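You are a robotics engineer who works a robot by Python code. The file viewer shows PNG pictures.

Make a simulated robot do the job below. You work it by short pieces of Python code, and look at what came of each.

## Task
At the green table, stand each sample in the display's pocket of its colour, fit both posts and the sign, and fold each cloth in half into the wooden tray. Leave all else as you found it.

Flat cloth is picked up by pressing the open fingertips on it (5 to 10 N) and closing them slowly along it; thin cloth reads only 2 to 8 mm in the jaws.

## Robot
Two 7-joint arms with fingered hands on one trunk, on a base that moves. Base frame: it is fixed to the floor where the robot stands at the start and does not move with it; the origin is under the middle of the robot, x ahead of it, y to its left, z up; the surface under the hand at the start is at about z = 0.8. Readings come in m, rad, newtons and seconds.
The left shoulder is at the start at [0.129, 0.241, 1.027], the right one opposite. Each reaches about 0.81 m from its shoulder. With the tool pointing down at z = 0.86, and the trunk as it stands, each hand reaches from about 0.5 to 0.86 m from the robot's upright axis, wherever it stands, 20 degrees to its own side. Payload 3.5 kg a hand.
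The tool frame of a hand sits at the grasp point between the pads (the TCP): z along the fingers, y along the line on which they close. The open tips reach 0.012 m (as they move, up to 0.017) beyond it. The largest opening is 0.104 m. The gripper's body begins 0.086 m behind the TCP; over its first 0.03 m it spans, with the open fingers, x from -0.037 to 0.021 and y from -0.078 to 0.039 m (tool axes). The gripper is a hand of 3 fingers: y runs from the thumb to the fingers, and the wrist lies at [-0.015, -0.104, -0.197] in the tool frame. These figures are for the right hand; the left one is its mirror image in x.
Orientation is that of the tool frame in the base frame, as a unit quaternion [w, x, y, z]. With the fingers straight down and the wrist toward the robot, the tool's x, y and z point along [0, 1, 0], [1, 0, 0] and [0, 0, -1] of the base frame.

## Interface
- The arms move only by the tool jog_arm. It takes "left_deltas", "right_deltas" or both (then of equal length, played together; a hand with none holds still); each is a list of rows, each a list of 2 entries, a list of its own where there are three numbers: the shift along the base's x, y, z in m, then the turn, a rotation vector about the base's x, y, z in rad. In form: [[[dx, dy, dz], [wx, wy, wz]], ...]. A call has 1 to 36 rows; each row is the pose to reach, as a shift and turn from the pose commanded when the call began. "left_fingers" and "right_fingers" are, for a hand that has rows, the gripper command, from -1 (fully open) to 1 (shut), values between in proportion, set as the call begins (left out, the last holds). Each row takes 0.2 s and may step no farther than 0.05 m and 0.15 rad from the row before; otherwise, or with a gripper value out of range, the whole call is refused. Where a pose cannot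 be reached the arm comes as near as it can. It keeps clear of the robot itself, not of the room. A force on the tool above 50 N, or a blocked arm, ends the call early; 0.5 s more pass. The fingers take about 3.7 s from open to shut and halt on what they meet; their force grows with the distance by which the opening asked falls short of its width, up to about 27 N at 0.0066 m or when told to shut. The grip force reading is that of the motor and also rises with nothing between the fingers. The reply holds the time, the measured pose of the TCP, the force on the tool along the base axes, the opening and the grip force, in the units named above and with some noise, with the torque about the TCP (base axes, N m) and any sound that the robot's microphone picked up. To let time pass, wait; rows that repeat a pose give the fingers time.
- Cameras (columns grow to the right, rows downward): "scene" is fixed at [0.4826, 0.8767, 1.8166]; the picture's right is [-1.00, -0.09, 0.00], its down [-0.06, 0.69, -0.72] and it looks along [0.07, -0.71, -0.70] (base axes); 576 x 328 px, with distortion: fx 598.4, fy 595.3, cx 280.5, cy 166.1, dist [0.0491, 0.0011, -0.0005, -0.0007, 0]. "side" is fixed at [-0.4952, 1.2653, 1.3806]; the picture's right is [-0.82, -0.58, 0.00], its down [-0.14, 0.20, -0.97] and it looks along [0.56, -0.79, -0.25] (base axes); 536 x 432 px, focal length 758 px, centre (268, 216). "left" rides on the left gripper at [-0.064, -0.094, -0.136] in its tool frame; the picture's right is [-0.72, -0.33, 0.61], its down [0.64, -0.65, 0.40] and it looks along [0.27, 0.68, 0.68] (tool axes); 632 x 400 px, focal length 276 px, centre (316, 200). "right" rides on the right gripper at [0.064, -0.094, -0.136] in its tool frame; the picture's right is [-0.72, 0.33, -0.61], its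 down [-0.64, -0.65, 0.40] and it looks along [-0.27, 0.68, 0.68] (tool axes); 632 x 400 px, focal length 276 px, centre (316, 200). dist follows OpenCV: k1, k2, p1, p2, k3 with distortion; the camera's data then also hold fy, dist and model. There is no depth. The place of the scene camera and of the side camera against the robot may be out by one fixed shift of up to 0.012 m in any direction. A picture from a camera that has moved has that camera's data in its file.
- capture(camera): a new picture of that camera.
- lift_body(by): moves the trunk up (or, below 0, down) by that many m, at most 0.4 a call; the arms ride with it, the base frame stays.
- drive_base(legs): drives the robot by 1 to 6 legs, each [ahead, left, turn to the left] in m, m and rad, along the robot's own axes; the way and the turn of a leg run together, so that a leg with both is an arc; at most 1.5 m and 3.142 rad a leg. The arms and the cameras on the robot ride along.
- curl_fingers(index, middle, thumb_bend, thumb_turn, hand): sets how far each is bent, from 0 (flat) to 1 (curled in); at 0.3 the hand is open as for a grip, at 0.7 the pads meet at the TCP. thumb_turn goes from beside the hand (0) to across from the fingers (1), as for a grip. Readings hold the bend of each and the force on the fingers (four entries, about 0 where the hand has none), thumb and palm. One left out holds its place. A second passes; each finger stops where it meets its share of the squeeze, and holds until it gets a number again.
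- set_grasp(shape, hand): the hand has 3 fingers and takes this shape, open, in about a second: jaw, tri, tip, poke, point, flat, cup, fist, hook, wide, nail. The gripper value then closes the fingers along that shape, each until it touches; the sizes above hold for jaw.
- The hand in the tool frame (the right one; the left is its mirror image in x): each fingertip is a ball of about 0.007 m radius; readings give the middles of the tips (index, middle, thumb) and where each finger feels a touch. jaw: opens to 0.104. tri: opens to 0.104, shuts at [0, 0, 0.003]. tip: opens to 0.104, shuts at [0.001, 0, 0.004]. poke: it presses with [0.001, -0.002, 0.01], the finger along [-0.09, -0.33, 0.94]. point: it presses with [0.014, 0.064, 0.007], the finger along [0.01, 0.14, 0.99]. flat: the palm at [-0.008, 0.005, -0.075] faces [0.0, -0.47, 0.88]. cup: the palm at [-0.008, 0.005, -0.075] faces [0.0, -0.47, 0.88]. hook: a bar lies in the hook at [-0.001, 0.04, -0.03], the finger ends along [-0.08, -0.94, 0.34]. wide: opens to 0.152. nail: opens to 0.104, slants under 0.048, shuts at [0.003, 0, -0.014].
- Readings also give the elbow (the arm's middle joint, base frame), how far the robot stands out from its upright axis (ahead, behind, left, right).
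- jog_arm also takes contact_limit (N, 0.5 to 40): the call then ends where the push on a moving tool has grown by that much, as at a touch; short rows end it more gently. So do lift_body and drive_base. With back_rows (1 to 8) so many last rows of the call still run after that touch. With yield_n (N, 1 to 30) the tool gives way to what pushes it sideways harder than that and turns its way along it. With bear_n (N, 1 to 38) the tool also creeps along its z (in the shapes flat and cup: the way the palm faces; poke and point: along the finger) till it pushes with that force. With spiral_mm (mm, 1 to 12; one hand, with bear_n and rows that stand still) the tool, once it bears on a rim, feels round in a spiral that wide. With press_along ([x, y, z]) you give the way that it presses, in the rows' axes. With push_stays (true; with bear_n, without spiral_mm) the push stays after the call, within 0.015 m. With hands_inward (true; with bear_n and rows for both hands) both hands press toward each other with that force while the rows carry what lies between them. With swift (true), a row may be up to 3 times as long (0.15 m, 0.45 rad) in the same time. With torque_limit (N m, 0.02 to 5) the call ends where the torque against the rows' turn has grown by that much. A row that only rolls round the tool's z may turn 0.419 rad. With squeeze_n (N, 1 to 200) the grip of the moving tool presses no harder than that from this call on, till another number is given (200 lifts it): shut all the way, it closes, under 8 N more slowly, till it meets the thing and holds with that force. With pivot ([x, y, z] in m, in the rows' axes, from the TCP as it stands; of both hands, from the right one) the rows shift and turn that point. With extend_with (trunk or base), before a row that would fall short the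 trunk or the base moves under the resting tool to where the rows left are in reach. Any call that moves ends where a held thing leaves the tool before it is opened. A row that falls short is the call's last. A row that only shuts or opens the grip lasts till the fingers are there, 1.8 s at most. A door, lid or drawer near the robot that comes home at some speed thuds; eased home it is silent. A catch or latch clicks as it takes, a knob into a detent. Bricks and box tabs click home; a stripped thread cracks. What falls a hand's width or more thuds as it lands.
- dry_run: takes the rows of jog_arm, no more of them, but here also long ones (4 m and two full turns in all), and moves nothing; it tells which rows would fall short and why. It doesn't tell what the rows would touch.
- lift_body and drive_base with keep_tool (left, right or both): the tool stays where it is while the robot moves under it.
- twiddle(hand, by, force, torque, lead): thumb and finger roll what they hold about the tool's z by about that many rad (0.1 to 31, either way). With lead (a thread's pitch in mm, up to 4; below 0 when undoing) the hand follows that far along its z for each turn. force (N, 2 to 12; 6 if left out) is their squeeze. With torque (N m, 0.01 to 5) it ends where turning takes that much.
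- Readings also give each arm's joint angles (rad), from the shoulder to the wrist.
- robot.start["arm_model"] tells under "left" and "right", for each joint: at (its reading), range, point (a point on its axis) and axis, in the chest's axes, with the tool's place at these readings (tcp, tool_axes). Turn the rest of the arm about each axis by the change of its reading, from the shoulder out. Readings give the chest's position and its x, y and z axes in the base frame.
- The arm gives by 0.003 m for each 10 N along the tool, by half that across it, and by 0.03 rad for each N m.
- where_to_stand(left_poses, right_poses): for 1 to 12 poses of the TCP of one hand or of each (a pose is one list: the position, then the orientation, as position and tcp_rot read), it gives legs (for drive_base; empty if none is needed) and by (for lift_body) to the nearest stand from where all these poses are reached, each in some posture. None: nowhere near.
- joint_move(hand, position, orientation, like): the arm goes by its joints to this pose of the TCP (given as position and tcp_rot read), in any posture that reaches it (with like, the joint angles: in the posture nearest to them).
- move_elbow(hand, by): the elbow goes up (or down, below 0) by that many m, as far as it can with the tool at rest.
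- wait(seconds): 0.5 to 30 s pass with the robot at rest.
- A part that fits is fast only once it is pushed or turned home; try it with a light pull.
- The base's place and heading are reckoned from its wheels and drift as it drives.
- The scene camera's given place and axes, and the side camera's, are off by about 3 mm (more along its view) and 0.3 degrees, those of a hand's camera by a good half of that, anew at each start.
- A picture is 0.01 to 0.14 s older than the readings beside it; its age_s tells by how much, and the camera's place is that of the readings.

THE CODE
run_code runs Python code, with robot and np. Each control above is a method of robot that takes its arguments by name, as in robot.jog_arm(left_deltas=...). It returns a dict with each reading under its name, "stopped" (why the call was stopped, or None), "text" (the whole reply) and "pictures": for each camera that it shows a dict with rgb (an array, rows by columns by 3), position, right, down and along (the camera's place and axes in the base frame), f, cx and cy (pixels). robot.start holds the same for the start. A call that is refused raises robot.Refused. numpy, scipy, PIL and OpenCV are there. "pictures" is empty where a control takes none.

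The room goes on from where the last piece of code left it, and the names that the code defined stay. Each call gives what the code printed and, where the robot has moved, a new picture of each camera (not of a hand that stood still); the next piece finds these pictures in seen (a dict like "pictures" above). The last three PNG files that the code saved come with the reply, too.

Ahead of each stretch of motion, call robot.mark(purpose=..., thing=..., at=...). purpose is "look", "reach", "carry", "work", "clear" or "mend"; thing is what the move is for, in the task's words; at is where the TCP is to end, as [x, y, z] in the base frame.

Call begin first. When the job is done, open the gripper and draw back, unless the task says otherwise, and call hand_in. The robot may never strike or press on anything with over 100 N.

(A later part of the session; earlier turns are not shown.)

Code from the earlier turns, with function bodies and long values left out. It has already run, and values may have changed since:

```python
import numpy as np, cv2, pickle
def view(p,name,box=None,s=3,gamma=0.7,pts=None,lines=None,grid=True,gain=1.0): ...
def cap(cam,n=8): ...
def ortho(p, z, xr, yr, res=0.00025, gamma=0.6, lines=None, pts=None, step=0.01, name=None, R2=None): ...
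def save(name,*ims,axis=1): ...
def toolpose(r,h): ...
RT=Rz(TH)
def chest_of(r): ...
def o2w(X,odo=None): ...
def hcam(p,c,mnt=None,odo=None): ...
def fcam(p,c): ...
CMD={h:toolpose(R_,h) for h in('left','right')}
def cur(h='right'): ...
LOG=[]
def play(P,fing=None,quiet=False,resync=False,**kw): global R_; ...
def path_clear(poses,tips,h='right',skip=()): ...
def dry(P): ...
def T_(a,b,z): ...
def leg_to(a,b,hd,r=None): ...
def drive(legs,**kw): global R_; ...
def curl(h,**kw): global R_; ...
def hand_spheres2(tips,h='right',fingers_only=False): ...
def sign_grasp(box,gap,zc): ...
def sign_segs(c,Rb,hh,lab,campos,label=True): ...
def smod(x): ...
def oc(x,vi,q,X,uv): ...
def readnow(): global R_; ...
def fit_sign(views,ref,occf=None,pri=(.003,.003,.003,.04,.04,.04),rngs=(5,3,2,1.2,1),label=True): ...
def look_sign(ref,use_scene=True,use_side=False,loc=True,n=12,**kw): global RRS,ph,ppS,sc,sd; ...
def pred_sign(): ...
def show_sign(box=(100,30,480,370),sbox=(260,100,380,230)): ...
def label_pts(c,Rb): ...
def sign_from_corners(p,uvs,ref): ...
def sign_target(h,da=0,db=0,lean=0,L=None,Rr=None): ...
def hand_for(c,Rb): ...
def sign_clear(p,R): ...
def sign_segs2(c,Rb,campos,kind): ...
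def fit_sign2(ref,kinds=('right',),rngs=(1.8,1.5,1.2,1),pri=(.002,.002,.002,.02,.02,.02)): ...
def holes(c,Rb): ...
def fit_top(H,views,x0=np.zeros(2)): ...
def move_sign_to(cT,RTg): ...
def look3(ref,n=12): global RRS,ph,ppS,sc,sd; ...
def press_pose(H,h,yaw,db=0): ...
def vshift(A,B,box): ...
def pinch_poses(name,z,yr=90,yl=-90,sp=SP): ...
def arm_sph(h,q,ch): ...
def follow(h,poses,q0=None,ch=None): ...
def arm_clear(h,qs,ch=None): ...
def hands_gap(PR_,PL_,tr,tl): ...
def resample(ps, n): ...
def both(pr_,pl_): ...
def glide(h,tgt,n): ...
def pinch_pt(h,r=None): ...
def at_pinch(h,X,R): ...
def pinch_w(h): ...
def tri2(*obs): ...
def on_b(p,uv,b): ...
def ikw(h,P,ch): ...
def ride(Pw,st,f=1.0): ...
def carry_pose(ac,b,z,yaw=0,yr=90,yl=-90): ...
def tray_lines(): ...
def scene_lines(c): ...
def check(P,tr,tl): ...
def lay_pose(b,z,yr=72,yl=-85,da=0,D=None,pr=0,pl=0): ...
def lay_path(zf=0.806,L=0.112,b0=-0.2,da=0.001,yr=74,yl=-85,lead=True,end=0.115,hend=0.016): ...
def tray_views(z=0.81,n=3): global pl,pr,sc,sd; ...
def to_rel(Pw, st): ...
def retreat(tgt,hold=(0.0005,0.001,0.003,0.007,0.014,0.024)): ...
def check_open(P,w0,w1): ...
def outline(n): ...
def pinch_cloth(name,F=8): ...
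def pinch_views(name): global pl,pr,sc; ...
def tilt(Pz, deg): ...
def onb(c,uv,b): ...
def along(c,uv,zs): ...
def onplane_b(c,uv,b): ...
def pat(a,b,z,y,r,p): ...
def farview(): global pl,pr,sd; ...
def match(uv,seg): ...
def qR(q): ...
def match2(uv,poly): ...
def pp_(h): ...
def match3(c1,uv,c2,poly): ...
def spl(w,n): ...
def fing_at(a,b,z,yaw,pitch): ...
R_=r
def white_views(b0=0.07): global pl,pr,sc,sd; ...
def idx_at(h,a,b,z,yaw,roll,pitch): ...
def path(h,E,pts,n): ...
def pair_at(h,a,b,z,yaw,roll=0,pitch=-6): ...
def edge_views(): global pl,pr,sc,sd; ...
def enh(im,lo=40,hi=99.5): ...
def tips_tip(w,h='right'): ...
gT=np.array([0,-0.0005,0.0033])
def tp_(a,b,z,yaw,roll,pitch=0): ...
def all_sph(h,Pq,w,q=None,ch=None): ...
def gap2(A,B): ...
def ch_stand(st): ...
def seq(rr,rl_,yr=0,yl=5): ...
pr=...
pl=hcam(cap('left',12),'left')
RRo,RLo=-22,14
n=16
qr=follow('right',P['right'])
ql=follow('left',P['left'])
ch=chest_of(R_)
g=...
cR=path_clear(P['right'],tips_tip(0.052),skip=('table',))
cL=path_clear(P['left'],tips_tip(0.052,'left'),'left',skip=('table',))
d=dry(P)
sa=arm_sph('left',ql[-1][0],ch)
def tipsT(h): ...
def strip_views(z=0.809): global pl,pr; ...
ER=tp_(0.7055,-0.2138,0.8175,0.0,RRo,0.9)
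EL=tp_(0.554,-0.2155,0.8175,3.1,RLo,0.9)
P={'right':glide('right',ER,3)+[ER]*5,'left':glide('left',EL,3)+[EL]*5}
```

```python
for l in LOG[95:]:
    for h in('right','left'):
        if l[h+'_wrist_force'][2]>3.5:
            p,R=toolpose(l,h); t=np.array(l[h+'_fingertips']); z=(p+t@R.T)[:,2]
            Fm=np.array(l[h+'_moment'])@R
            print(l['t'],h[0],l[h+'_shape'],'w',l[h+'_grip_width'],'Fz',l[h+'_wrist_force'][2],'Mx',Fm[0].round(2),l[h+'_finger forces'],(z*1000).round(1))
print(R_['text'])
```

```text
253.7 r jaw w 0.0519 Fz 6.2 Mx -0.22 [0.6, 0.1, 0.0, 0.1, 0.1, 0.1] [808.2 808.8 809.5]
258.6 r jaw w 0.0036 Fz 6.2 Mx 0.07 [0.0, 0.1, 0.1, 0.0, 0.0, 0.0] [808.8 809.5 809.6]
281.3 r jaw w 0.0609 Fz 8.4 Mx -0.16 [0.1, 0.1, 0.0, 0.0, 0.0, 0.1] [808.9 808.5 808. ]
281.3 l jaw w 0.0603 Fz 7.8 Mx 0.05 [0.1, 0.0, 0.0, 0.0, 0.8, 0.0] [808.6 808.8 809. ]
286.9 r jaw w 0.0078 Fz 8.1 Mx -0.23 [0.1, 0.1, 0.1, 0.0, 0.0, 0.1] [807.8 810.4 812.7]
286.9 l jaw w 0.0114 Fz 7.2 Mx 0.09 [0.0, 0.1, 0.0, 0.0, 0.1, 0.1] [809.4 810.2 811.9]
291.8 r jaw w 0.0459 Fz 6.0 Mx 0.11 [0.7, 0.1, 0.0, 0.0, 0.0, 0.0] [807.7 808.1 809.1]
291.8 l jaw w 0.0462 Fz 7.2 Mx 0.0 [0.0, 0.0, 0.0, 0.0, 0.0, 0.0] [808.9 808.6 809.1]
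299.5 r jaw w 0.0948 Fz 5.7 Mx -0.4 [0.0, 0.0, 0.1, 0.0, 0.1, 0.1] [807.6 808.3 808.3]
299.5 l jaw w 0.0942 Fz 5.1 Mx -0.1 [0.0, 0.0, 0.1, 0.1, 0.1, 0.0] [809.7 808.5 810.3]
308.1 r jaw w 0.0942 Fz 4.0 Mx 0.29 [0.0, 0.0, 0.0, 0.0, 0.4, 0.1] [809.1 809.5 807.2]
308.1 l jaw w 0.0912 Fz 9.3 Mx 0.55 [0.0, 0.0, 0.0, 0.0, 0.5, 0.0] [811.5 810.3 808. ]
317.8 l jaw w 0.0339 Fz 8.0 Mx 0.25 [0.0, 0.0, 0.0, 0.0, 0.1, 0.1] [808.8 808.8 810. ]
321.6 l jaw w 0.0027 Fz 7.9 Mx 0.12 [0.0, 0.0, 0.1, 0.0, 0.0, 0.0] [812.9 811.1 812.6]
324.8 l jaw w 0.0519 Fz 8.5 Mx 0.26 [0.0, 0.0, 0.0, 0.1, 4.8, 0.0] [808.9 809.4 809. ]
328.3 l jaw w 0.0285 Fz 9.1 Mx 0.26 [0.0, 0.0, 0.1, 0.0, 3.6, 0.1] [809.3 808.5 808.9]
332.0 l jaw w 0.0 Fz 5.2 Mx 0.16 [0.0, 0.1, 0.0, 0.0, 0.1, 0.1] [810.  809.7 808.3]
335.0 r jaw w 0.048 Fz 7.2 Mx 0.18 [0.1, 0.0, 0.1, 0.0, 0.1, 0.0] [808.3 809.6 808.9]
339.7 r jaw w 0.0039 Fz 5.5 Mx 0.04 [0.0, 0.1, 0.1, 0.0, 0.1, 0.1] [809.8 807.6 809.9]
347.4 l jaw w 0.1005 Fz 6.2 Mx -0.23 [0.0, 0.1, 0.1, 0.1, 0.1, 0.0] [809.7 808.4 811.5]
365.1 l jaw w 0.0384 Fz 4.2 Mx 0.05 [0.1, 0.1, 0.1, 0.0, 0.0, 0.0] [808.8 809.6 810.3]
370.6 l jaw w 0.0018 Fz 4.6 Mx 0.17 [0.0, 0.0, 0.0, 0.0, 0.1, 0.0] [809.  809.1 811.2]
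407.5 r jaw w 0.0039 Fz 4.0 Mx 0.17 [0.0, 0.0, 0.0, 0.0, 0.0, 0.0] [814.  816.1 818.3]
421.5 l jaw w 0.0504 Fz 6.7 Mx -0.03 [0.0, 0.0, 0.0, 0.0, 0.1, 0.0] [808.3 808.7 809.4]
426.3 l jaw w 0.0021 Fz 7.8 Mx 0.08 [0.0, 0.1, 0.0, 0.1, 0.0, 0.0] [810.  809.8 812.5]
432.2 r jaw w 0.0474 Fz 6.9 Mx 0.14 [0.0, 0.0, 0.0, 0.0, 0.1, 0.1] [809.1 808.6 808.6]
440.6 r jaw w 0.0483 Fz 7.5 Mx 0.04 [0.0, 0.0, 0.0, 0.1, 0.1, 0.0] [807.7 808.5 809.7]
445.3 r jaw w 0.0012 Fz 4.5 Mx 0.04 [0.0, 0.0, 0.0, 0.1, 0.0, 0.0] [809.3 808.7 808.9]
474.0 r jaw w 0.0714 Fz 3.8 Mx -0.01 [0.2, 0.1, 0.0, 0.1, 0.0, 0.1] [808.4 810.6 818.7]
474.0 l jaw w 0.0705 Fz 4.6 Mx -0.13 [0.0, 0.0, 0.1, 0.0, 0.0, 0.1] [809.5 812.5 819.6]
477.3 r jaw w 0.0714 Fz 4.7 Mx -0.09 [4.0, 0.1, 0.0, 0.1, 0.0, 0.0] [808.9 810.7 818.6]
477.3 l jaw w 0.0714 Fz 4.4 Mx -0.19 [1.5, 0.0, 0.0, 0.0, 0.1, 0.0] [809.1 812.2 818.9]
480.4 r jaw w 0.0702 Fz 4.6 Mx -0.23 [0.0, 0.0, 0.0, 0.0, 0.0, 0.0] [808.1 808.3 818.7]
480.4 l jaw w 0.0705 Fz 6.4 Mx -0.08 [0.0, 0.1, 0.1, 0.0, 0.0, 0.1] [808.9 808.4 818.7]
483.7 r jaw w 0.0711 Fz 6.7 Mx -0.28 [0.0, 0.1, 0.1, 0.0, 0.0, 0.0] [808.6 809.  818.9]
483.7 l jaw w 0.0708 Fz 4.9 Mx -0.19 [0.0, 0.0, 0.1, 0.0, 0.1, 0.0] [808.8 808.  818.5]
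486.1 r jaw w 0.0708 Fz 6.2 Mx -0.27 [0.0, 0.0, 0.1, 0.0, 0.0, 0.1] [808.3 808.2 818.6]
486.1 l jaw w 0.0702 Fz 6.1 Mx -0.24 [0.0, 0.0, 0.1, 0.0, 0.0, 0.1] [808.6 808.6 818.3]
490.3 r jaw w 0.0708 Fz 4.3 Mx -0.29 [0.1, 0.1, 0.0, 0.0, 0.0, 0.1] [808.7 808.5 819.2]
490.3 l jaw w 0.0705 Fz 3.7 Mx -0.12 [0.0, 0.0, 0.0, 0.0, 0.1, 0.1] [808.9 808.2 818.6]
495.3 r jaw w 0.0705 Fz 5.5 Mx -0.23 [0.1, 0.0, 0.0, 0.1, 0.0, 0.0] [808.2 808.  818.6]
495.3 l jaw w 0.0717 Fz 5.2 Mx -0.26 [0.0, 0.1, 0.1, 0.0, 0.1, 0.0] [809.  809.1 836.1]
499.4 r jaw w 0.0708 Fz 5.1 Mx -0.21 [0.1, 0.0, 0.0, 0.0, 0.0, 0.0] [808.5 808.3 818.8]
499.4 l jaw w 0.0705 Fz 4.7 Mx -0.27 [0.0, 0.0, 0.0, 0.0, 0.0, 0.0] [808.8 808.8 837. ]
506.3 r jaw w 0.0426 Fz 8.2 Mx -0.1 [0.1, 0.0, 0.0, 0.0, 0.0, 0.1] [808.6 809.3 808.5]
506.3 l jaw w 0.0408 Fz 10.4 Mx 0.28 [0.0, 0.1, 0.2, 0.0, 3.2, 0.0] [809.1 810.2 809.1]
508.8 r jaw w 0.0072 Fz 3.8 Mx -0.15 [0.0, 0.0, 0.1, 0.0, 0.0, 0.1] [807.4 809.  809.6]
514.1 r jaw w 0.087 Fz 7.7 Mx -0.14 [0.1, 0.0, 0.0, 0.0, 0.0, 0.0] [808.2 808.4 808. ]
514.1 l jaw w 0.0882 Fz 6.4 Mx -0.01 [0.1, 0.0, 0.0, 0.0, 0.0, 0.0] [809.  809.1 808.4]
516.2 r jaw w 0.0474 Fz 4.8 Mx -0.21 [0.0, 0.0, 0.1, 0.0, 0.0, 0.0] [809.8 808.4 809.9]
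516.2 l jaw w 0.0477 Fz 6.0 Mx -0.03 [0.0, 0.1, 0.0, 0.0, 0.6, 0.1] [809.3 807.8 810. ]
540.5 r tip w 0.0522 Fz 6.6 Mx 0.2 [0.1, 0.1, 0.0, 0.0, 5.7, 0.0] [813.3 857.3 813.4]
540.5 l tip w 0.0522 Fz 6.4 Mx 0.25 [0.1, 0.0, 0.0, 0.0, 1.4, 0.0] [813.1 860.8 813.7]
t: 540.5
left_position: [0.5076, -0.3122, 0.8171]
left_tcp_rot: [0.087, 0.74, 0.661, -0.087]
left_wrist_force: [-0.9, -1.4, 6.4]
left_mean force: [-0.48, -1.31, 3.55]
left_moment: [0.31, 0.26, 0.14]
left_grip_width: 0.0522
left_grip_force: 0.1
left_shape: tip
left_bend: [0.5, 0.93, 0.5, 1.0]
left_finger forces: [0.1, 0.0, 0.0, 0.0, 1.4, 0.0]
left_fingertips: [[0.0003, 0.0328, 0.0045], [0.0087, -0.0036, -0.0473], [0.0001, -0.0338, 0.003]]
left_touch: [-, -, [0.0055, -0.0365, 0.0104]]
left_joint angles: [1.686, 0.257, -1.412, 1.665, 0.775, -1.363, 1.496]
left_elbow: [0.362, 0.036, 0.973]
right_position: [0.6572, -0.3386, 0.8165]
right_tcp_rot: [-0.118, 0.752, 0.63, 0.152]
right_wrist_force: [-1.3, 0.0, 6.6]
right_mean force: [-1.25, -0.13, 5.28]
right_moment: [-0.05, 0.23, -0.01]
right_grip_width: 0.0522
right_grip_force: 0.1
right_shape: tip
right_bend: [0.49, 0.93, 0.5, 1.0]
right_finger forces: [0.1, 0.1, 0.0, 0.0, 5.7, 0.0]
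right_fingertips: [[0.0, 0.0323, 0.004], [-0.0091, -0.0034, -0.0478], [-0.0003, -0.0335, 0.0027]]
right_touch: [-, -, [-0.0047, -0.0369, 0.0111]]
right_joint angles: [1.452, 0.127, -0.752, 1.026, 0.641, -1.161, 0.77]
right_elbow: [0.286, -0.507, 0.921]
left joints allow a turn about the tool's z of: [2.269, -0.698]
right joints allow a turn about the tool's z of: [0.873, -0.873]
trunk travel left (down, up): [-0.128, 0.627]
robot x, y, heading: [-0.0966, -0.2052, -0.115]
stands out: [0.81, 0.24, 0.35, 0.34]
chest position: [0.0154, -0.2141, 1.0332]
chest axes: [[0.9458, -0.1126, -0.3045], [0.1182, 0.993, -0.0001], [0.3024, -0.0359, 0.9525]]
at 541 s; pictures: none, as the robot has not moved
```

```python
def now_tp(h): p,R=cur(h); return (p+R@gT)@RT
a_,b_,z_=now_tp('right'); ER=tp_(a_,b_,z_,0.0,RRo,-0.7)
a_,b_,z_=now_tp('left'); EL=tp_(a_,b_,z_,3.1,RLo,-0.3)
r=play({'right':glide('right',ER,2)+[ER]*3,'left':glide('left',EL,2)+[EL]*3},bear_n=6,press_along=[0,0,-1])
for h in('right','left'): print(h,(np.array(r[h+'_moment'])@toolpose(r,h)[1]).round(2),tipsT(h)[[0,2]].round(4).tolist(),r[h+'_touch'])
```

```text
right err mm [ 0.6 -0.2 -0.5] deg [-0.07 -0.2   0.16]
left err mm [ 0.  -0.2 -0.5] deg [ 0.05 -0.25 -0.06]
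t 541.9 stopped None
right p [0.6579, -0.3388, 0.816] F [-1.0, -0.6, 5.3] M [0.01, -0.03, -0.02] w 0.0519 gf 0.0 bend [0.5, 0.93, 0.5, 1.0] ff [0.0, 0.0, 0.1, 0.1, 4.0, 0.1]
left p [0.5077, -0.3124, 0.8166] F [-0.8, -1.6, 4.9] M [0.25, 0.2, 0.11] w 0.0519 gf 0.0 bend [0.5, 0.93, 0.5, 1.0] ff [0.1, 0.1, 0.0, 0.0, 0.7, 0.0]
left joints allow a turn about the tool's z of: [2.094, -0.698] | right joints allow a turn about the tool's z of: [0.698, -0.873]
right [-0.03  0.01  0.01] [[0.7387, -0.2136, 0.812], [0.6729, -0.2149, 0.8136]] [None, None, [-0.0058, -0.0361, 0.0116]]
left [ 0.2   0.22 -0.16] [[0.5867, -0.2143, 0.8121], [0.5202, -0.2176, 0.8137]] [None, None, [0.0054, -0.0366, 0.0116]]
at 542 s; pictures: scene, side
```

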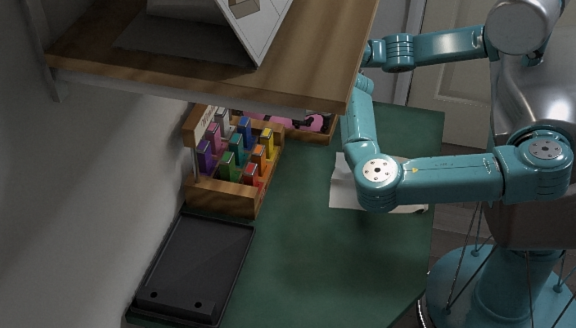

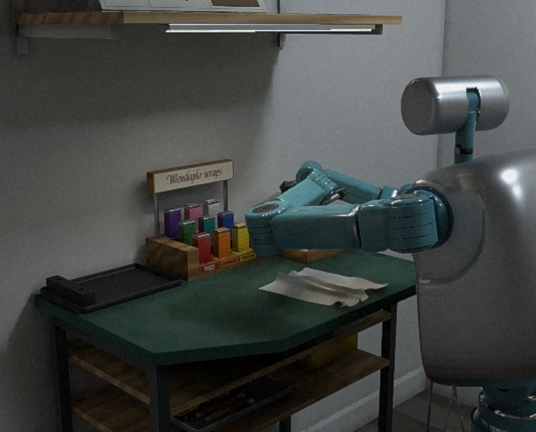

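```python
a_,b_,z_=now_tp('right'); ER=tp_(a_,b_,z_,0.0,RRo,-1.3)
a_,b_,z_=now_tp('left'); EL=tp_(a_,b_,z_,3.1,RLo,-0.8)
r=play({'right':[ER]*4,'left':[EL]*4},bear_n=8,press_along=[0,0,-1])
for h in('right','left'): print(h,(np.array(r[h+'_moment'])@toolpose(r,h)[1]).round(2),tipsT(h)[[0,2]].round(4).tolist(),r[h+'_touch'],r[h+'_fingertips'])
```

```text
right err mm [ 0.1 -0.2  0. ] deg [-0.15 -0.56 -0.19]
left err mm [ 0.1  0.1 -0.1] deg [-0.16 -0.56  0.05]
t 543.2 stopped None
right p [0.658, -0.339, 0.816] F [-1.3, -1.7, 8.5] M [-0.08, -0.32, -0.08] w 0.0522 gf 0.0 bend [0.5, 0.93, 0.5, 1.0] ff [3.4, 0.0, 0.0, 0.0, 0.0, 0.1]
left p [0.5078, -0.3123, 0.8165] F [0.4, -0.7, 7.1] M [0.19, 0.15, -0.02] w 0.0519 gf 0.0 bend [0.5, 0.93, 0.5, 1.0] ff [0.1, 0.0, 0.0, 0.1, 0.9, 0.1]
left joints allow a turn about the tool's z of: [2.094, -0.698] | right joints allow a turn about the tool's z of: [0.698, -0.873]
right [-0.34 -0.02 -0.05] [[0.7388, -0.2139, 0.8119], [0.673, -0.215, 0.8138]] [[-0.0055, 0.0347, 0.0111], None, None] [[0.0, 0.0323, 0.004], [-0.0091, -0.0034, -0.0478], [-0.0003, -0.0335, 0.0027]]
left [ 0.17  0.17 -0.02] [[0.5873, -0.2146, 0.8125], [0.5203, -0.2175, 0.8137]] [None, None, [0.0061, -0.036, 0.0122]] [[-0.0002, 0.0333, 0.0041], [0.0087, -0.0036, -0.0473], [0.0001, -0.0338, 0.003]]
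at 543 s; pictures: scene, side
```

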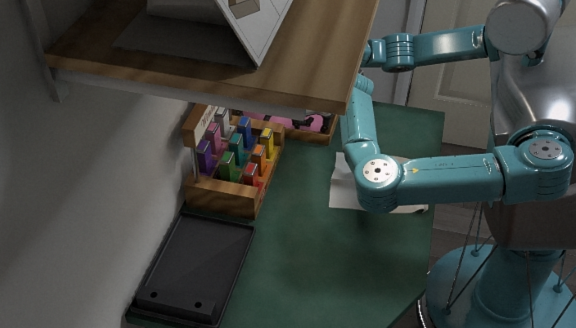

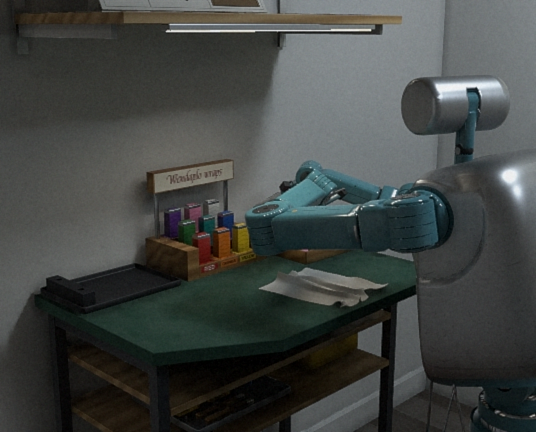

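```python
aR,bR,zR=now_tp('right'); aL,bL,zL=now_tp('left')
u=np.r_[np.arange(1,9)/8,1,1,1,1]
P={'right':[tp_(aR-0.0235*x,bR-0.0003*x,zR,0.0,RRo,-1.0) for x in u],'left':[tp_(aL+0.0235*x,bL+0.001*x,zL,3.1,RLo,-1.0) for x in u]}
robot.mark(purpose='mend',thing='pink cloth',at=list(P['right'][-1][0]))
r=play(P,{'right':1,'left':1},bear_n=7,press_along=[0,0,-1],squeeze_n=15)
strip_views()
save('b.png',view(pl,None,(240,30,600,350),s=3,gamma=0.55),view(pr,None,(220,150,480,400),s=3,gamma=0.55))
```

```text
right err mm [-0.1  0.2  0.7] deg [ 0.01 -0.07  0.04]
left err mm [-0.6 -0.1  0.8] deg [-0.05  0.4  -0.46]
t 546.1 stopped None
right p [0.6347, -0.3351, 0.8167] F [-0.4, -0.7, 7.5] M [0.03, -0.09, -0.04] w 0.0 gf 0.1 bend [0.65, 0.93, 0.7, 1.0] ff [0.1, 0.1, 0.1, 0.0, 3.7, 0.1]
left p [0.5306, -0.3155, 0.8173] F [-2.3, -0.7, 7.4] M [0.2, 0.09, 0.09] w 0.0 gf 15.5 bend [0.7, 0.93, 0.7, 1.0] ff [0.0, 0.0, 0.1, 0.0, 0.1, 0.0]
left joints allow a turn about the tool's z of: [1.92, -0.349] | right joints allow a turn about the tool's z of: [0.873, -1.047]
[[ 0.6923 -0.2129  0.8119]
 [ 0.6804 -0.2421  0.8576]
 [ 0.6759 -0.2142  0.8128]]
[[ 0.5787 -0.2172  0.8133]
 [ 0.5727 -0.1938  0.8626]
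 [ 0.5705 -0.2153  0.8135]]
at 548 s; pictures: scene, right, left, side, a.png, b.png
```

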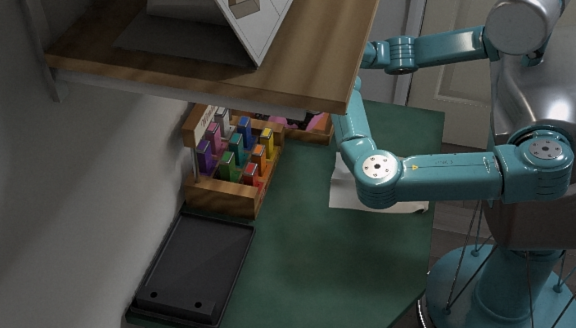

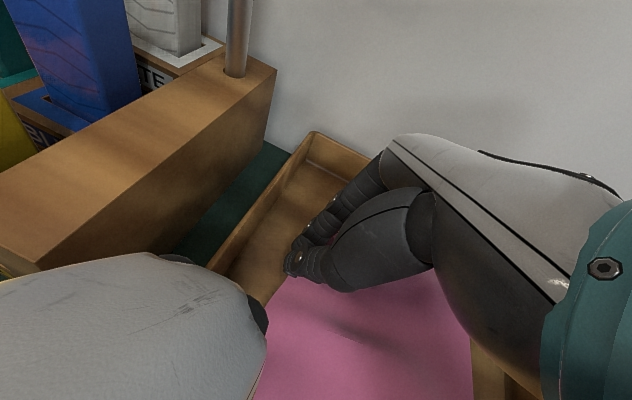

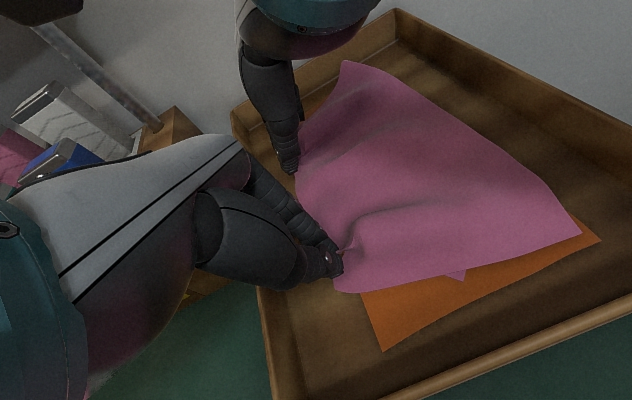

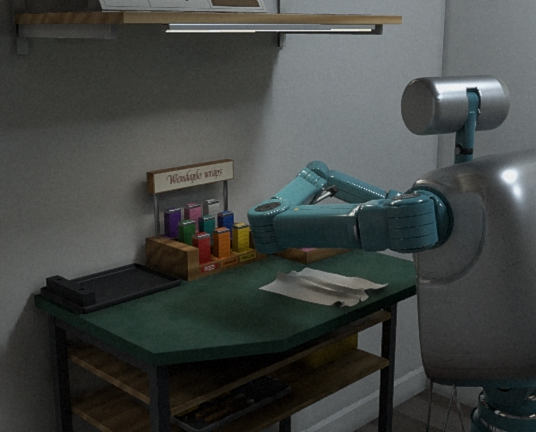

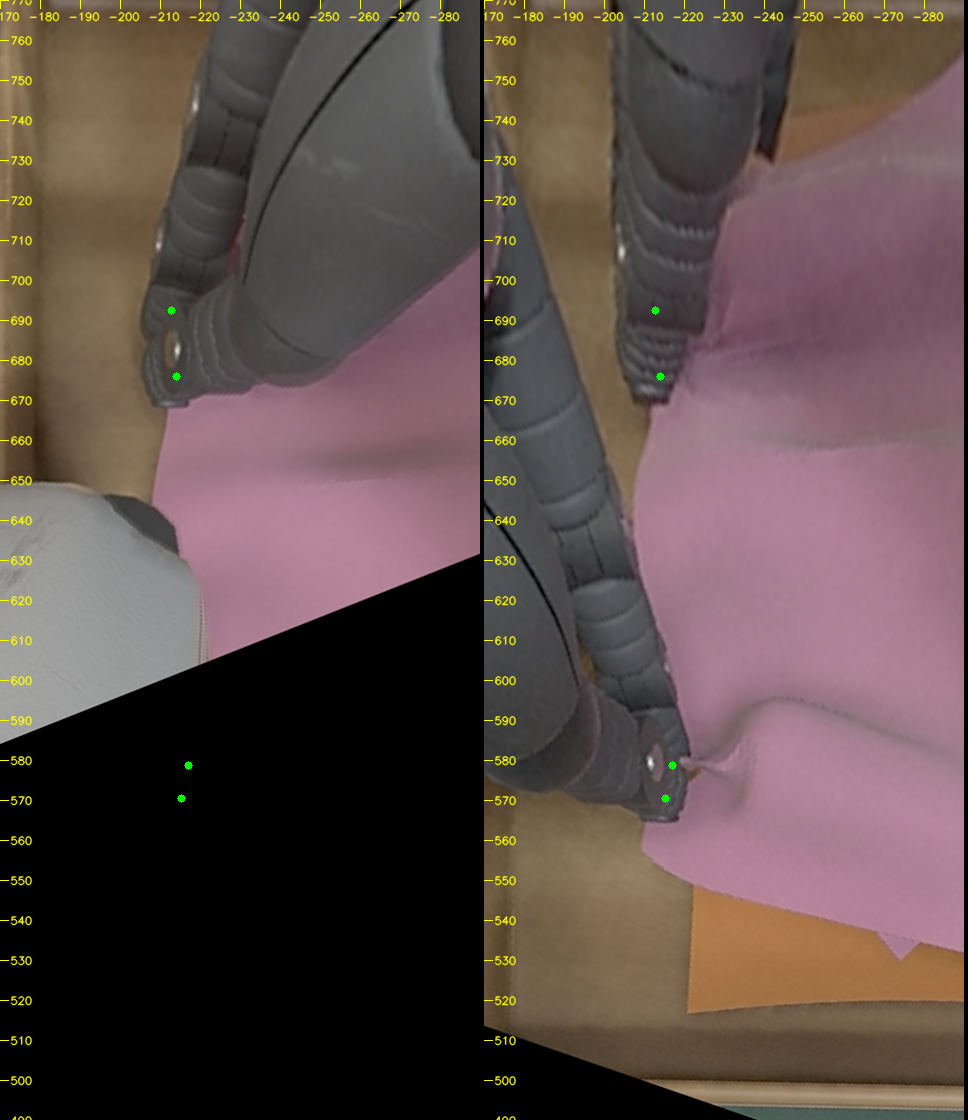

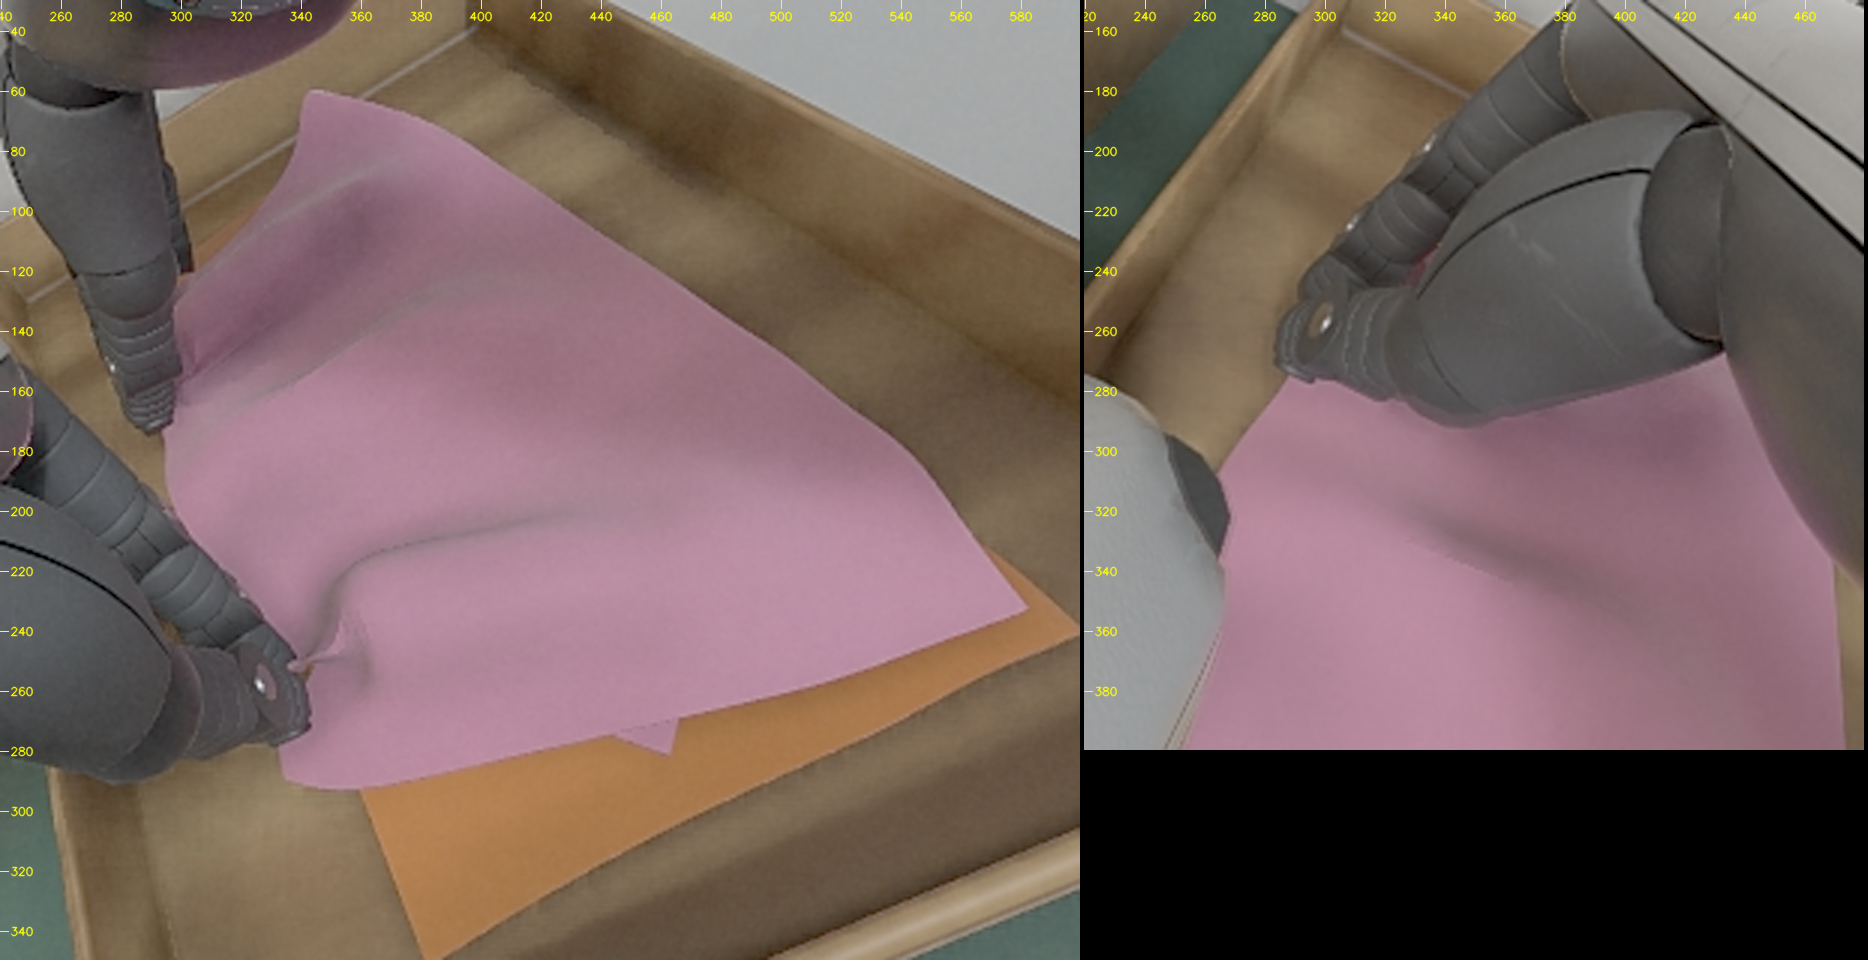

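```python
r=robot.capture(camera='left')
for h in('right','left'): print(h,r[h+'_grip_width'],r[h+'_grip_force'],r[h+'_fingertips'],r[h+'_finger forces'],r[h+'_wrist_force'],r[h+'_bend'])
pl=hcam(cap('left',10),'left'); pr=hcam(cap('right',10),'right'); sc=fcam(cap('scene',6),'scene')
save('a.png',view(pl,None,(265,95,355,195),s=10,gamma=0.5),view(pr,None,(265,205,365,305),s=10,gamma=0.5))
save('b.png',ortho(pl,0.808,(0.49,0.78),(-0.37,-0.17),res=0.00025,R2=RT,step=0.01))
```

```text
Traceback (most recent call last):
  File "code244", line 2, in <module>
    for h in('right','left'): print(h,r[h+'_grip_width'],r[h+'_grip_force'],r[h+'_fingertips'],r[h+'_finger forces'],r[h+'_wrist_force'],r[h+'_bend'])
                                      ~^^^^^^^^^^^^^^^^^
KeyError: 'right_grip_width'
at 548 s; pictures: none, as the robot has not moved
```

```python
r=robot.wait(seconds=0.5); R_=r
for h in('right','left'): print(h,r[h+'_grip_width'],r[h+'_grip_force'],r[h+'_fingertips'],r[h+'_finger forces'],r[h+'_wrist_force'],r[h+'_bend'],r[h+'_touch'])
pl=hcam(cap('left',10),'left'); pr=hcam(cap('right',10),'right'); sc=fcam(cap('scene',6),'scene')
save('a.png',view(pl,None,(265,95,355,195),s=10,gamma=0.5),view(pr,None,(265,205,365,305),s=10,gamma=0.5))
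save('b.png',ortho(pl,0.808,(0.49,0.78),(-0.37,-0.17),res=0.00025,R2=RT,step=0.01))
```

```text
right 0.0 14.9 [[0.0024, 0.0062, 0.0048], [-0.0094, -0.0018, -0.0593], [0.0011, -0.0071, 0.0043]] [0.0, 0.0, 0.0, 0.1, 2.1, 0.0] [0.1, -0.9, 6.0] [0.67, 1.0, 0.7, 1.0] [None, None, [-0.0052, -0.0089, 0.0119]]
Traceback (most recent call last):
  File "code245", line 2, in <module>
    for h in('right','left'): print(h,r[h+'_grip_width'],r[h+'_grip_force'],r[h+'_fingertips'],r[h+'_finger forces'],r[h+'_wrist_force'],r[h+'_bend'],r[h+'_touch'])
                                                                                                                                                      ~^^^^^^^^^^^^
KeyError: 'left_touch'
at 548 s; pictures: scene, side
```

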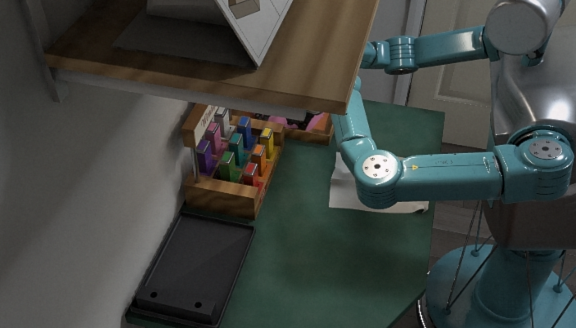

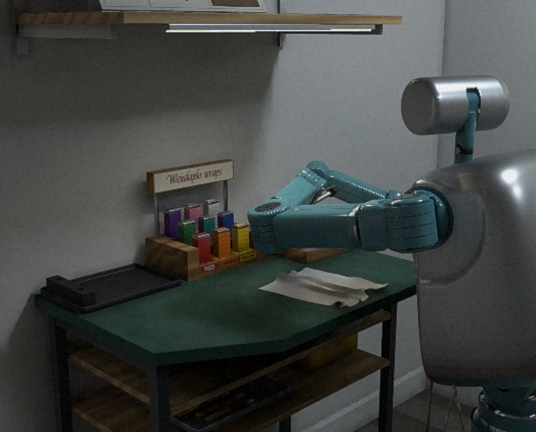

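```python
r=R_; h='left'; print(h,r[h+'_grip_width'],r[h+'_grip_force'],r[h+'_fingertips'],r[h+'_finger forces'],r[h+'_wrist_force'],r[h+'_bend'])
pl=hcam(cap('left',10),'left'); pr=hcam(cap('right',10),'right'); sc=fcam(cap('scene',6),'scene')
save('a.png',view(pl,None,(265,95,355,195),s=10,gamma=0.5),view(pr,None,(265,205,365,305),s=10,gamma=0.5))
save('b.png',ortho(pl,0.808,(0.49,0.78),(-0.37,-0.17),res=0.00025,R2=RT,step=0.01))
```

```text
left 0.0 14.7 [[-0.0019, 0.0016, 0.0046], [0.0083, -0.0032, -0.0586], [0.0, -0.0061, 0.0037]] [0.1, 0.0, 0.1, 0.0, 0.0, 0.1] [-1.5, -1.1, 7.2] [0.71, 1.0, 0.7, 1.0]
at 548 s; pictures: a.png, b.png
```

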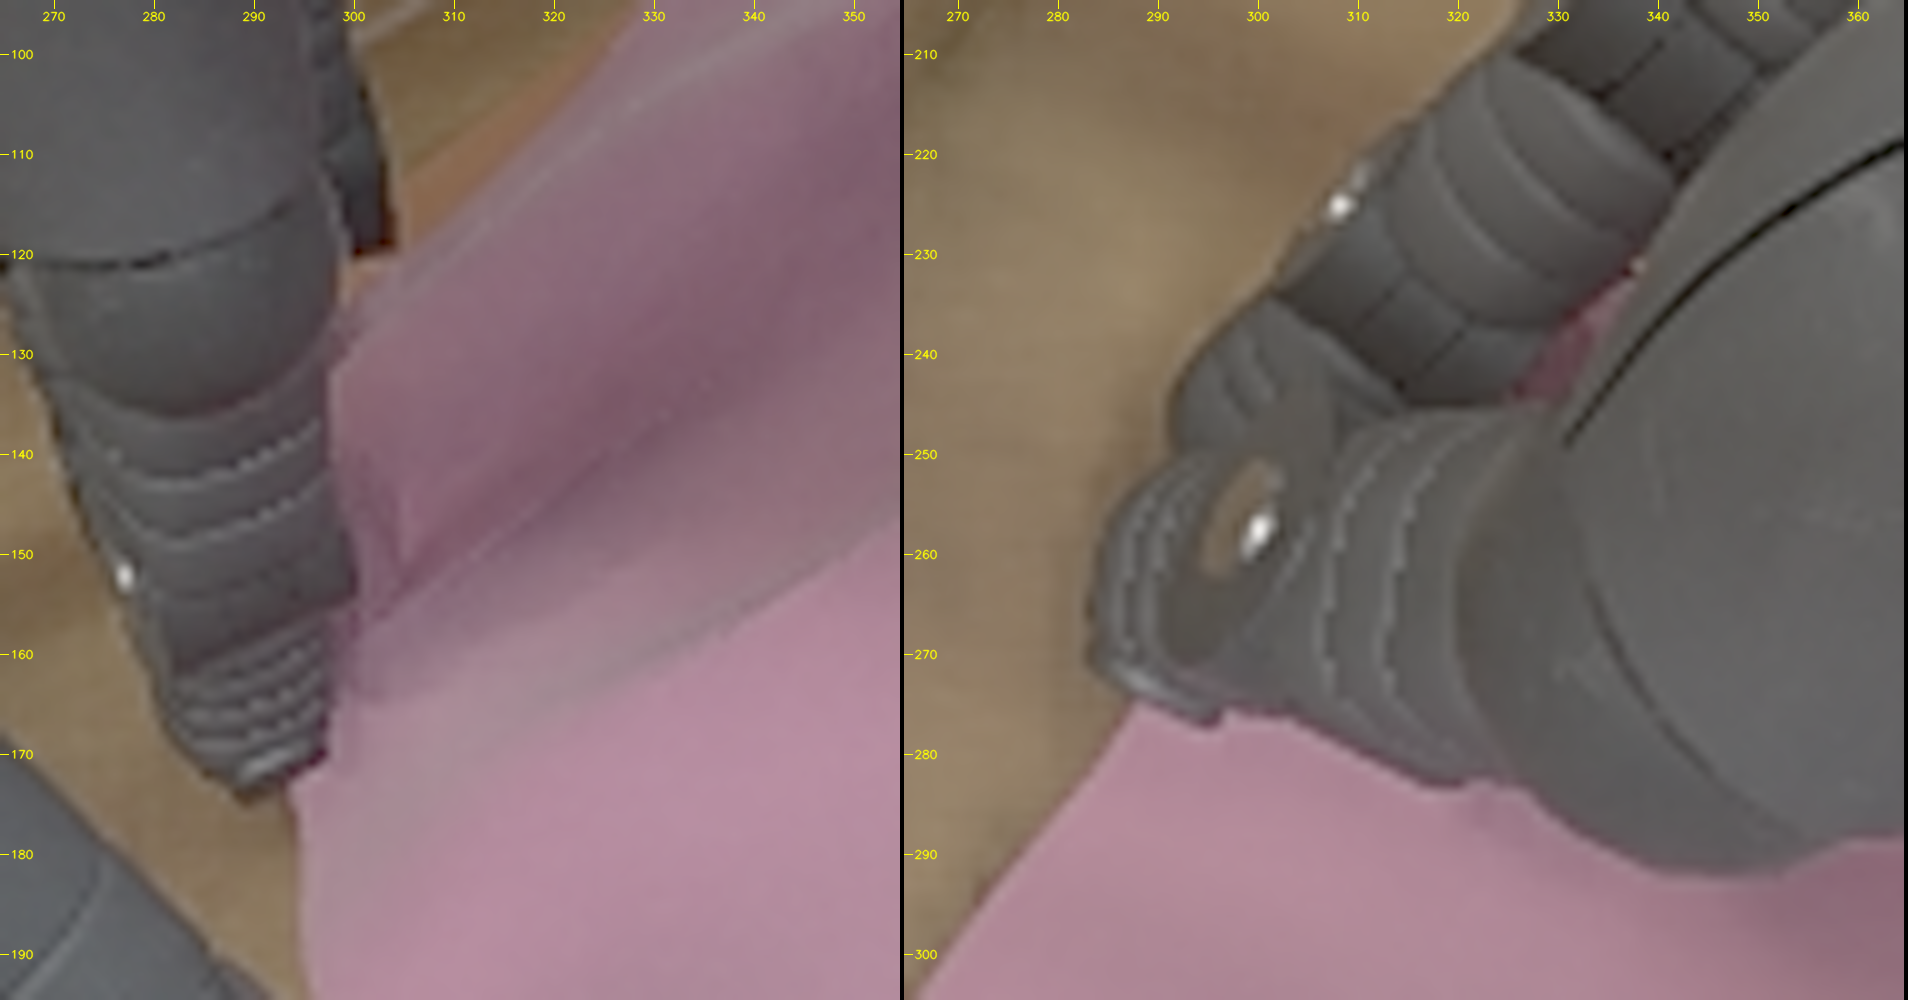

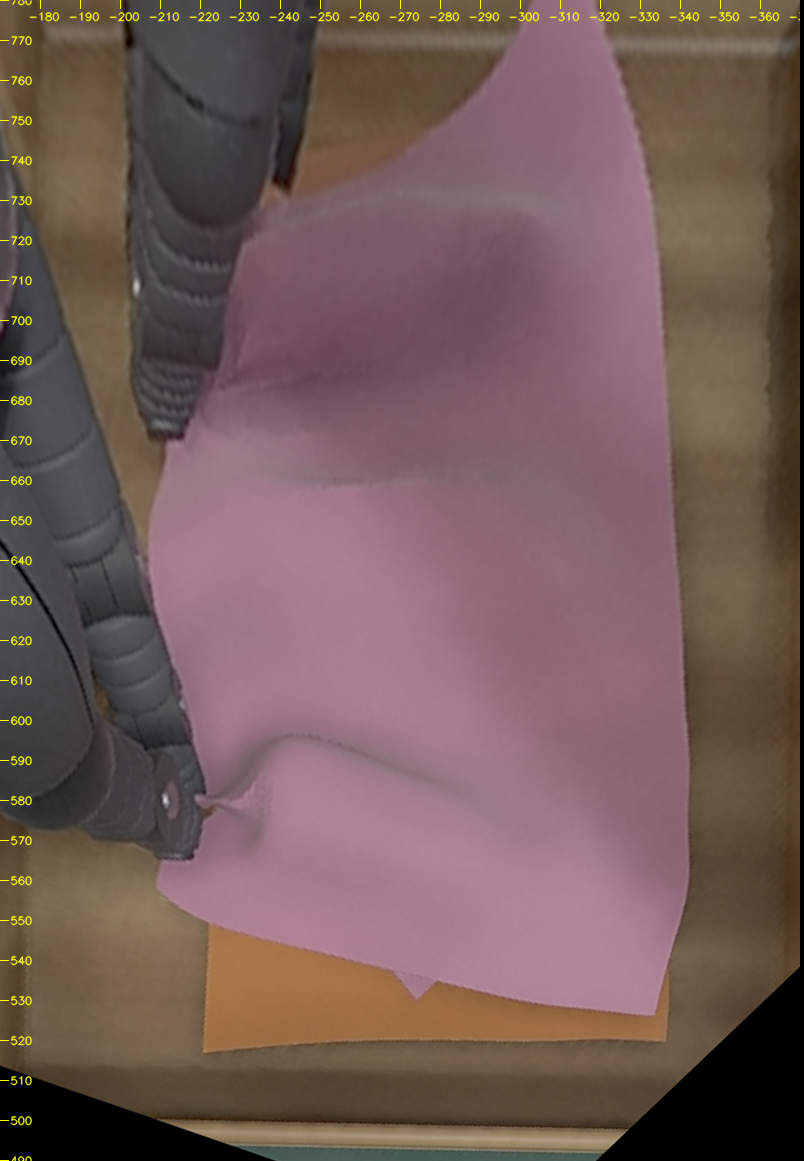

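```python
for h in('right','left'): CMD[h]=toolpose(R_,h)
aR,bR,zR=now_tp('right'); aL,bL,zL=now_tp('left'); print(aR,bR,zR,aL,bL,zL)
hs=[0.002,0.006,0.012,0.02,0.03,0.04,0.048,0.052]
db=lambda z:-(0.125-np.sqrt(0.125**2-z*z))-0.05*z
P={'right':[tp_(aR,bR+db(z),zR+z,0.0,RRo,-1.0) for z in hs],'left':[tp_(aL+0.002*z/0.052,bL+db(z),zL+z,3.1,RLo,-1.0) for z in hs]}
robot.mark(purpose='mend',thing='pink cloth',at=list(P['right'][-1][0]))
r=play(P,resync=True)
pl=hcam(cap('left',4),'left'); pr=hcam(cap('right',4),'right'); sd=fcam(cap('side',4),'side')
save('a.png',view(pl,None,(230,30,632,400),s=3,gamma=0.55))
save('b.png',view(pr,None,(200,130,520,400),s=3,gamma=0.55),view(sd,None,(240,195,370,270),s=6,gamma=0.55))
```

```text
0.6822202677980139 -0.21481691677600803 0.8131524213805335 0.5769314776412869 -0.21539772707149143 0.8139121603148011
right err mm [ 0.1  1.1 -5. ] deg [0.05 0.41 0.13]
left err mm [ 0.5  0.9 -3.2] deg [0.46 0.43 0.02]
t 550.3 stopped None
right p [0.6322, -0.348, 0.8632] F [-0.5, 0.4, -0.8] M [0.01, -0.12, -0.08] w 0.0 gf 7.2 bend [0.66, 1.0, 0.7, 1.0] ff [0.1, 0.0, 0.0, 0.0, 0.0, 0.1]
left p [0.531, -0.329, 0.8659] F [-0.1, -1.3, 0.2] M [0.19, 0.04, 0.06] w 0.0 gf 2.8 bend [0.69, 1.0, 0.7, 1.0] ff [0.0, 0.0, 0.1, 0.0, 0.0, 0.0]
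left joints allow a turn about the tool's z of: [1.92, -0.349] | right joints allow a turn about the tool's z of: [0.873, -1.222]
at 551 s; pictures: scene, right, left, side, a.png, b.png
```

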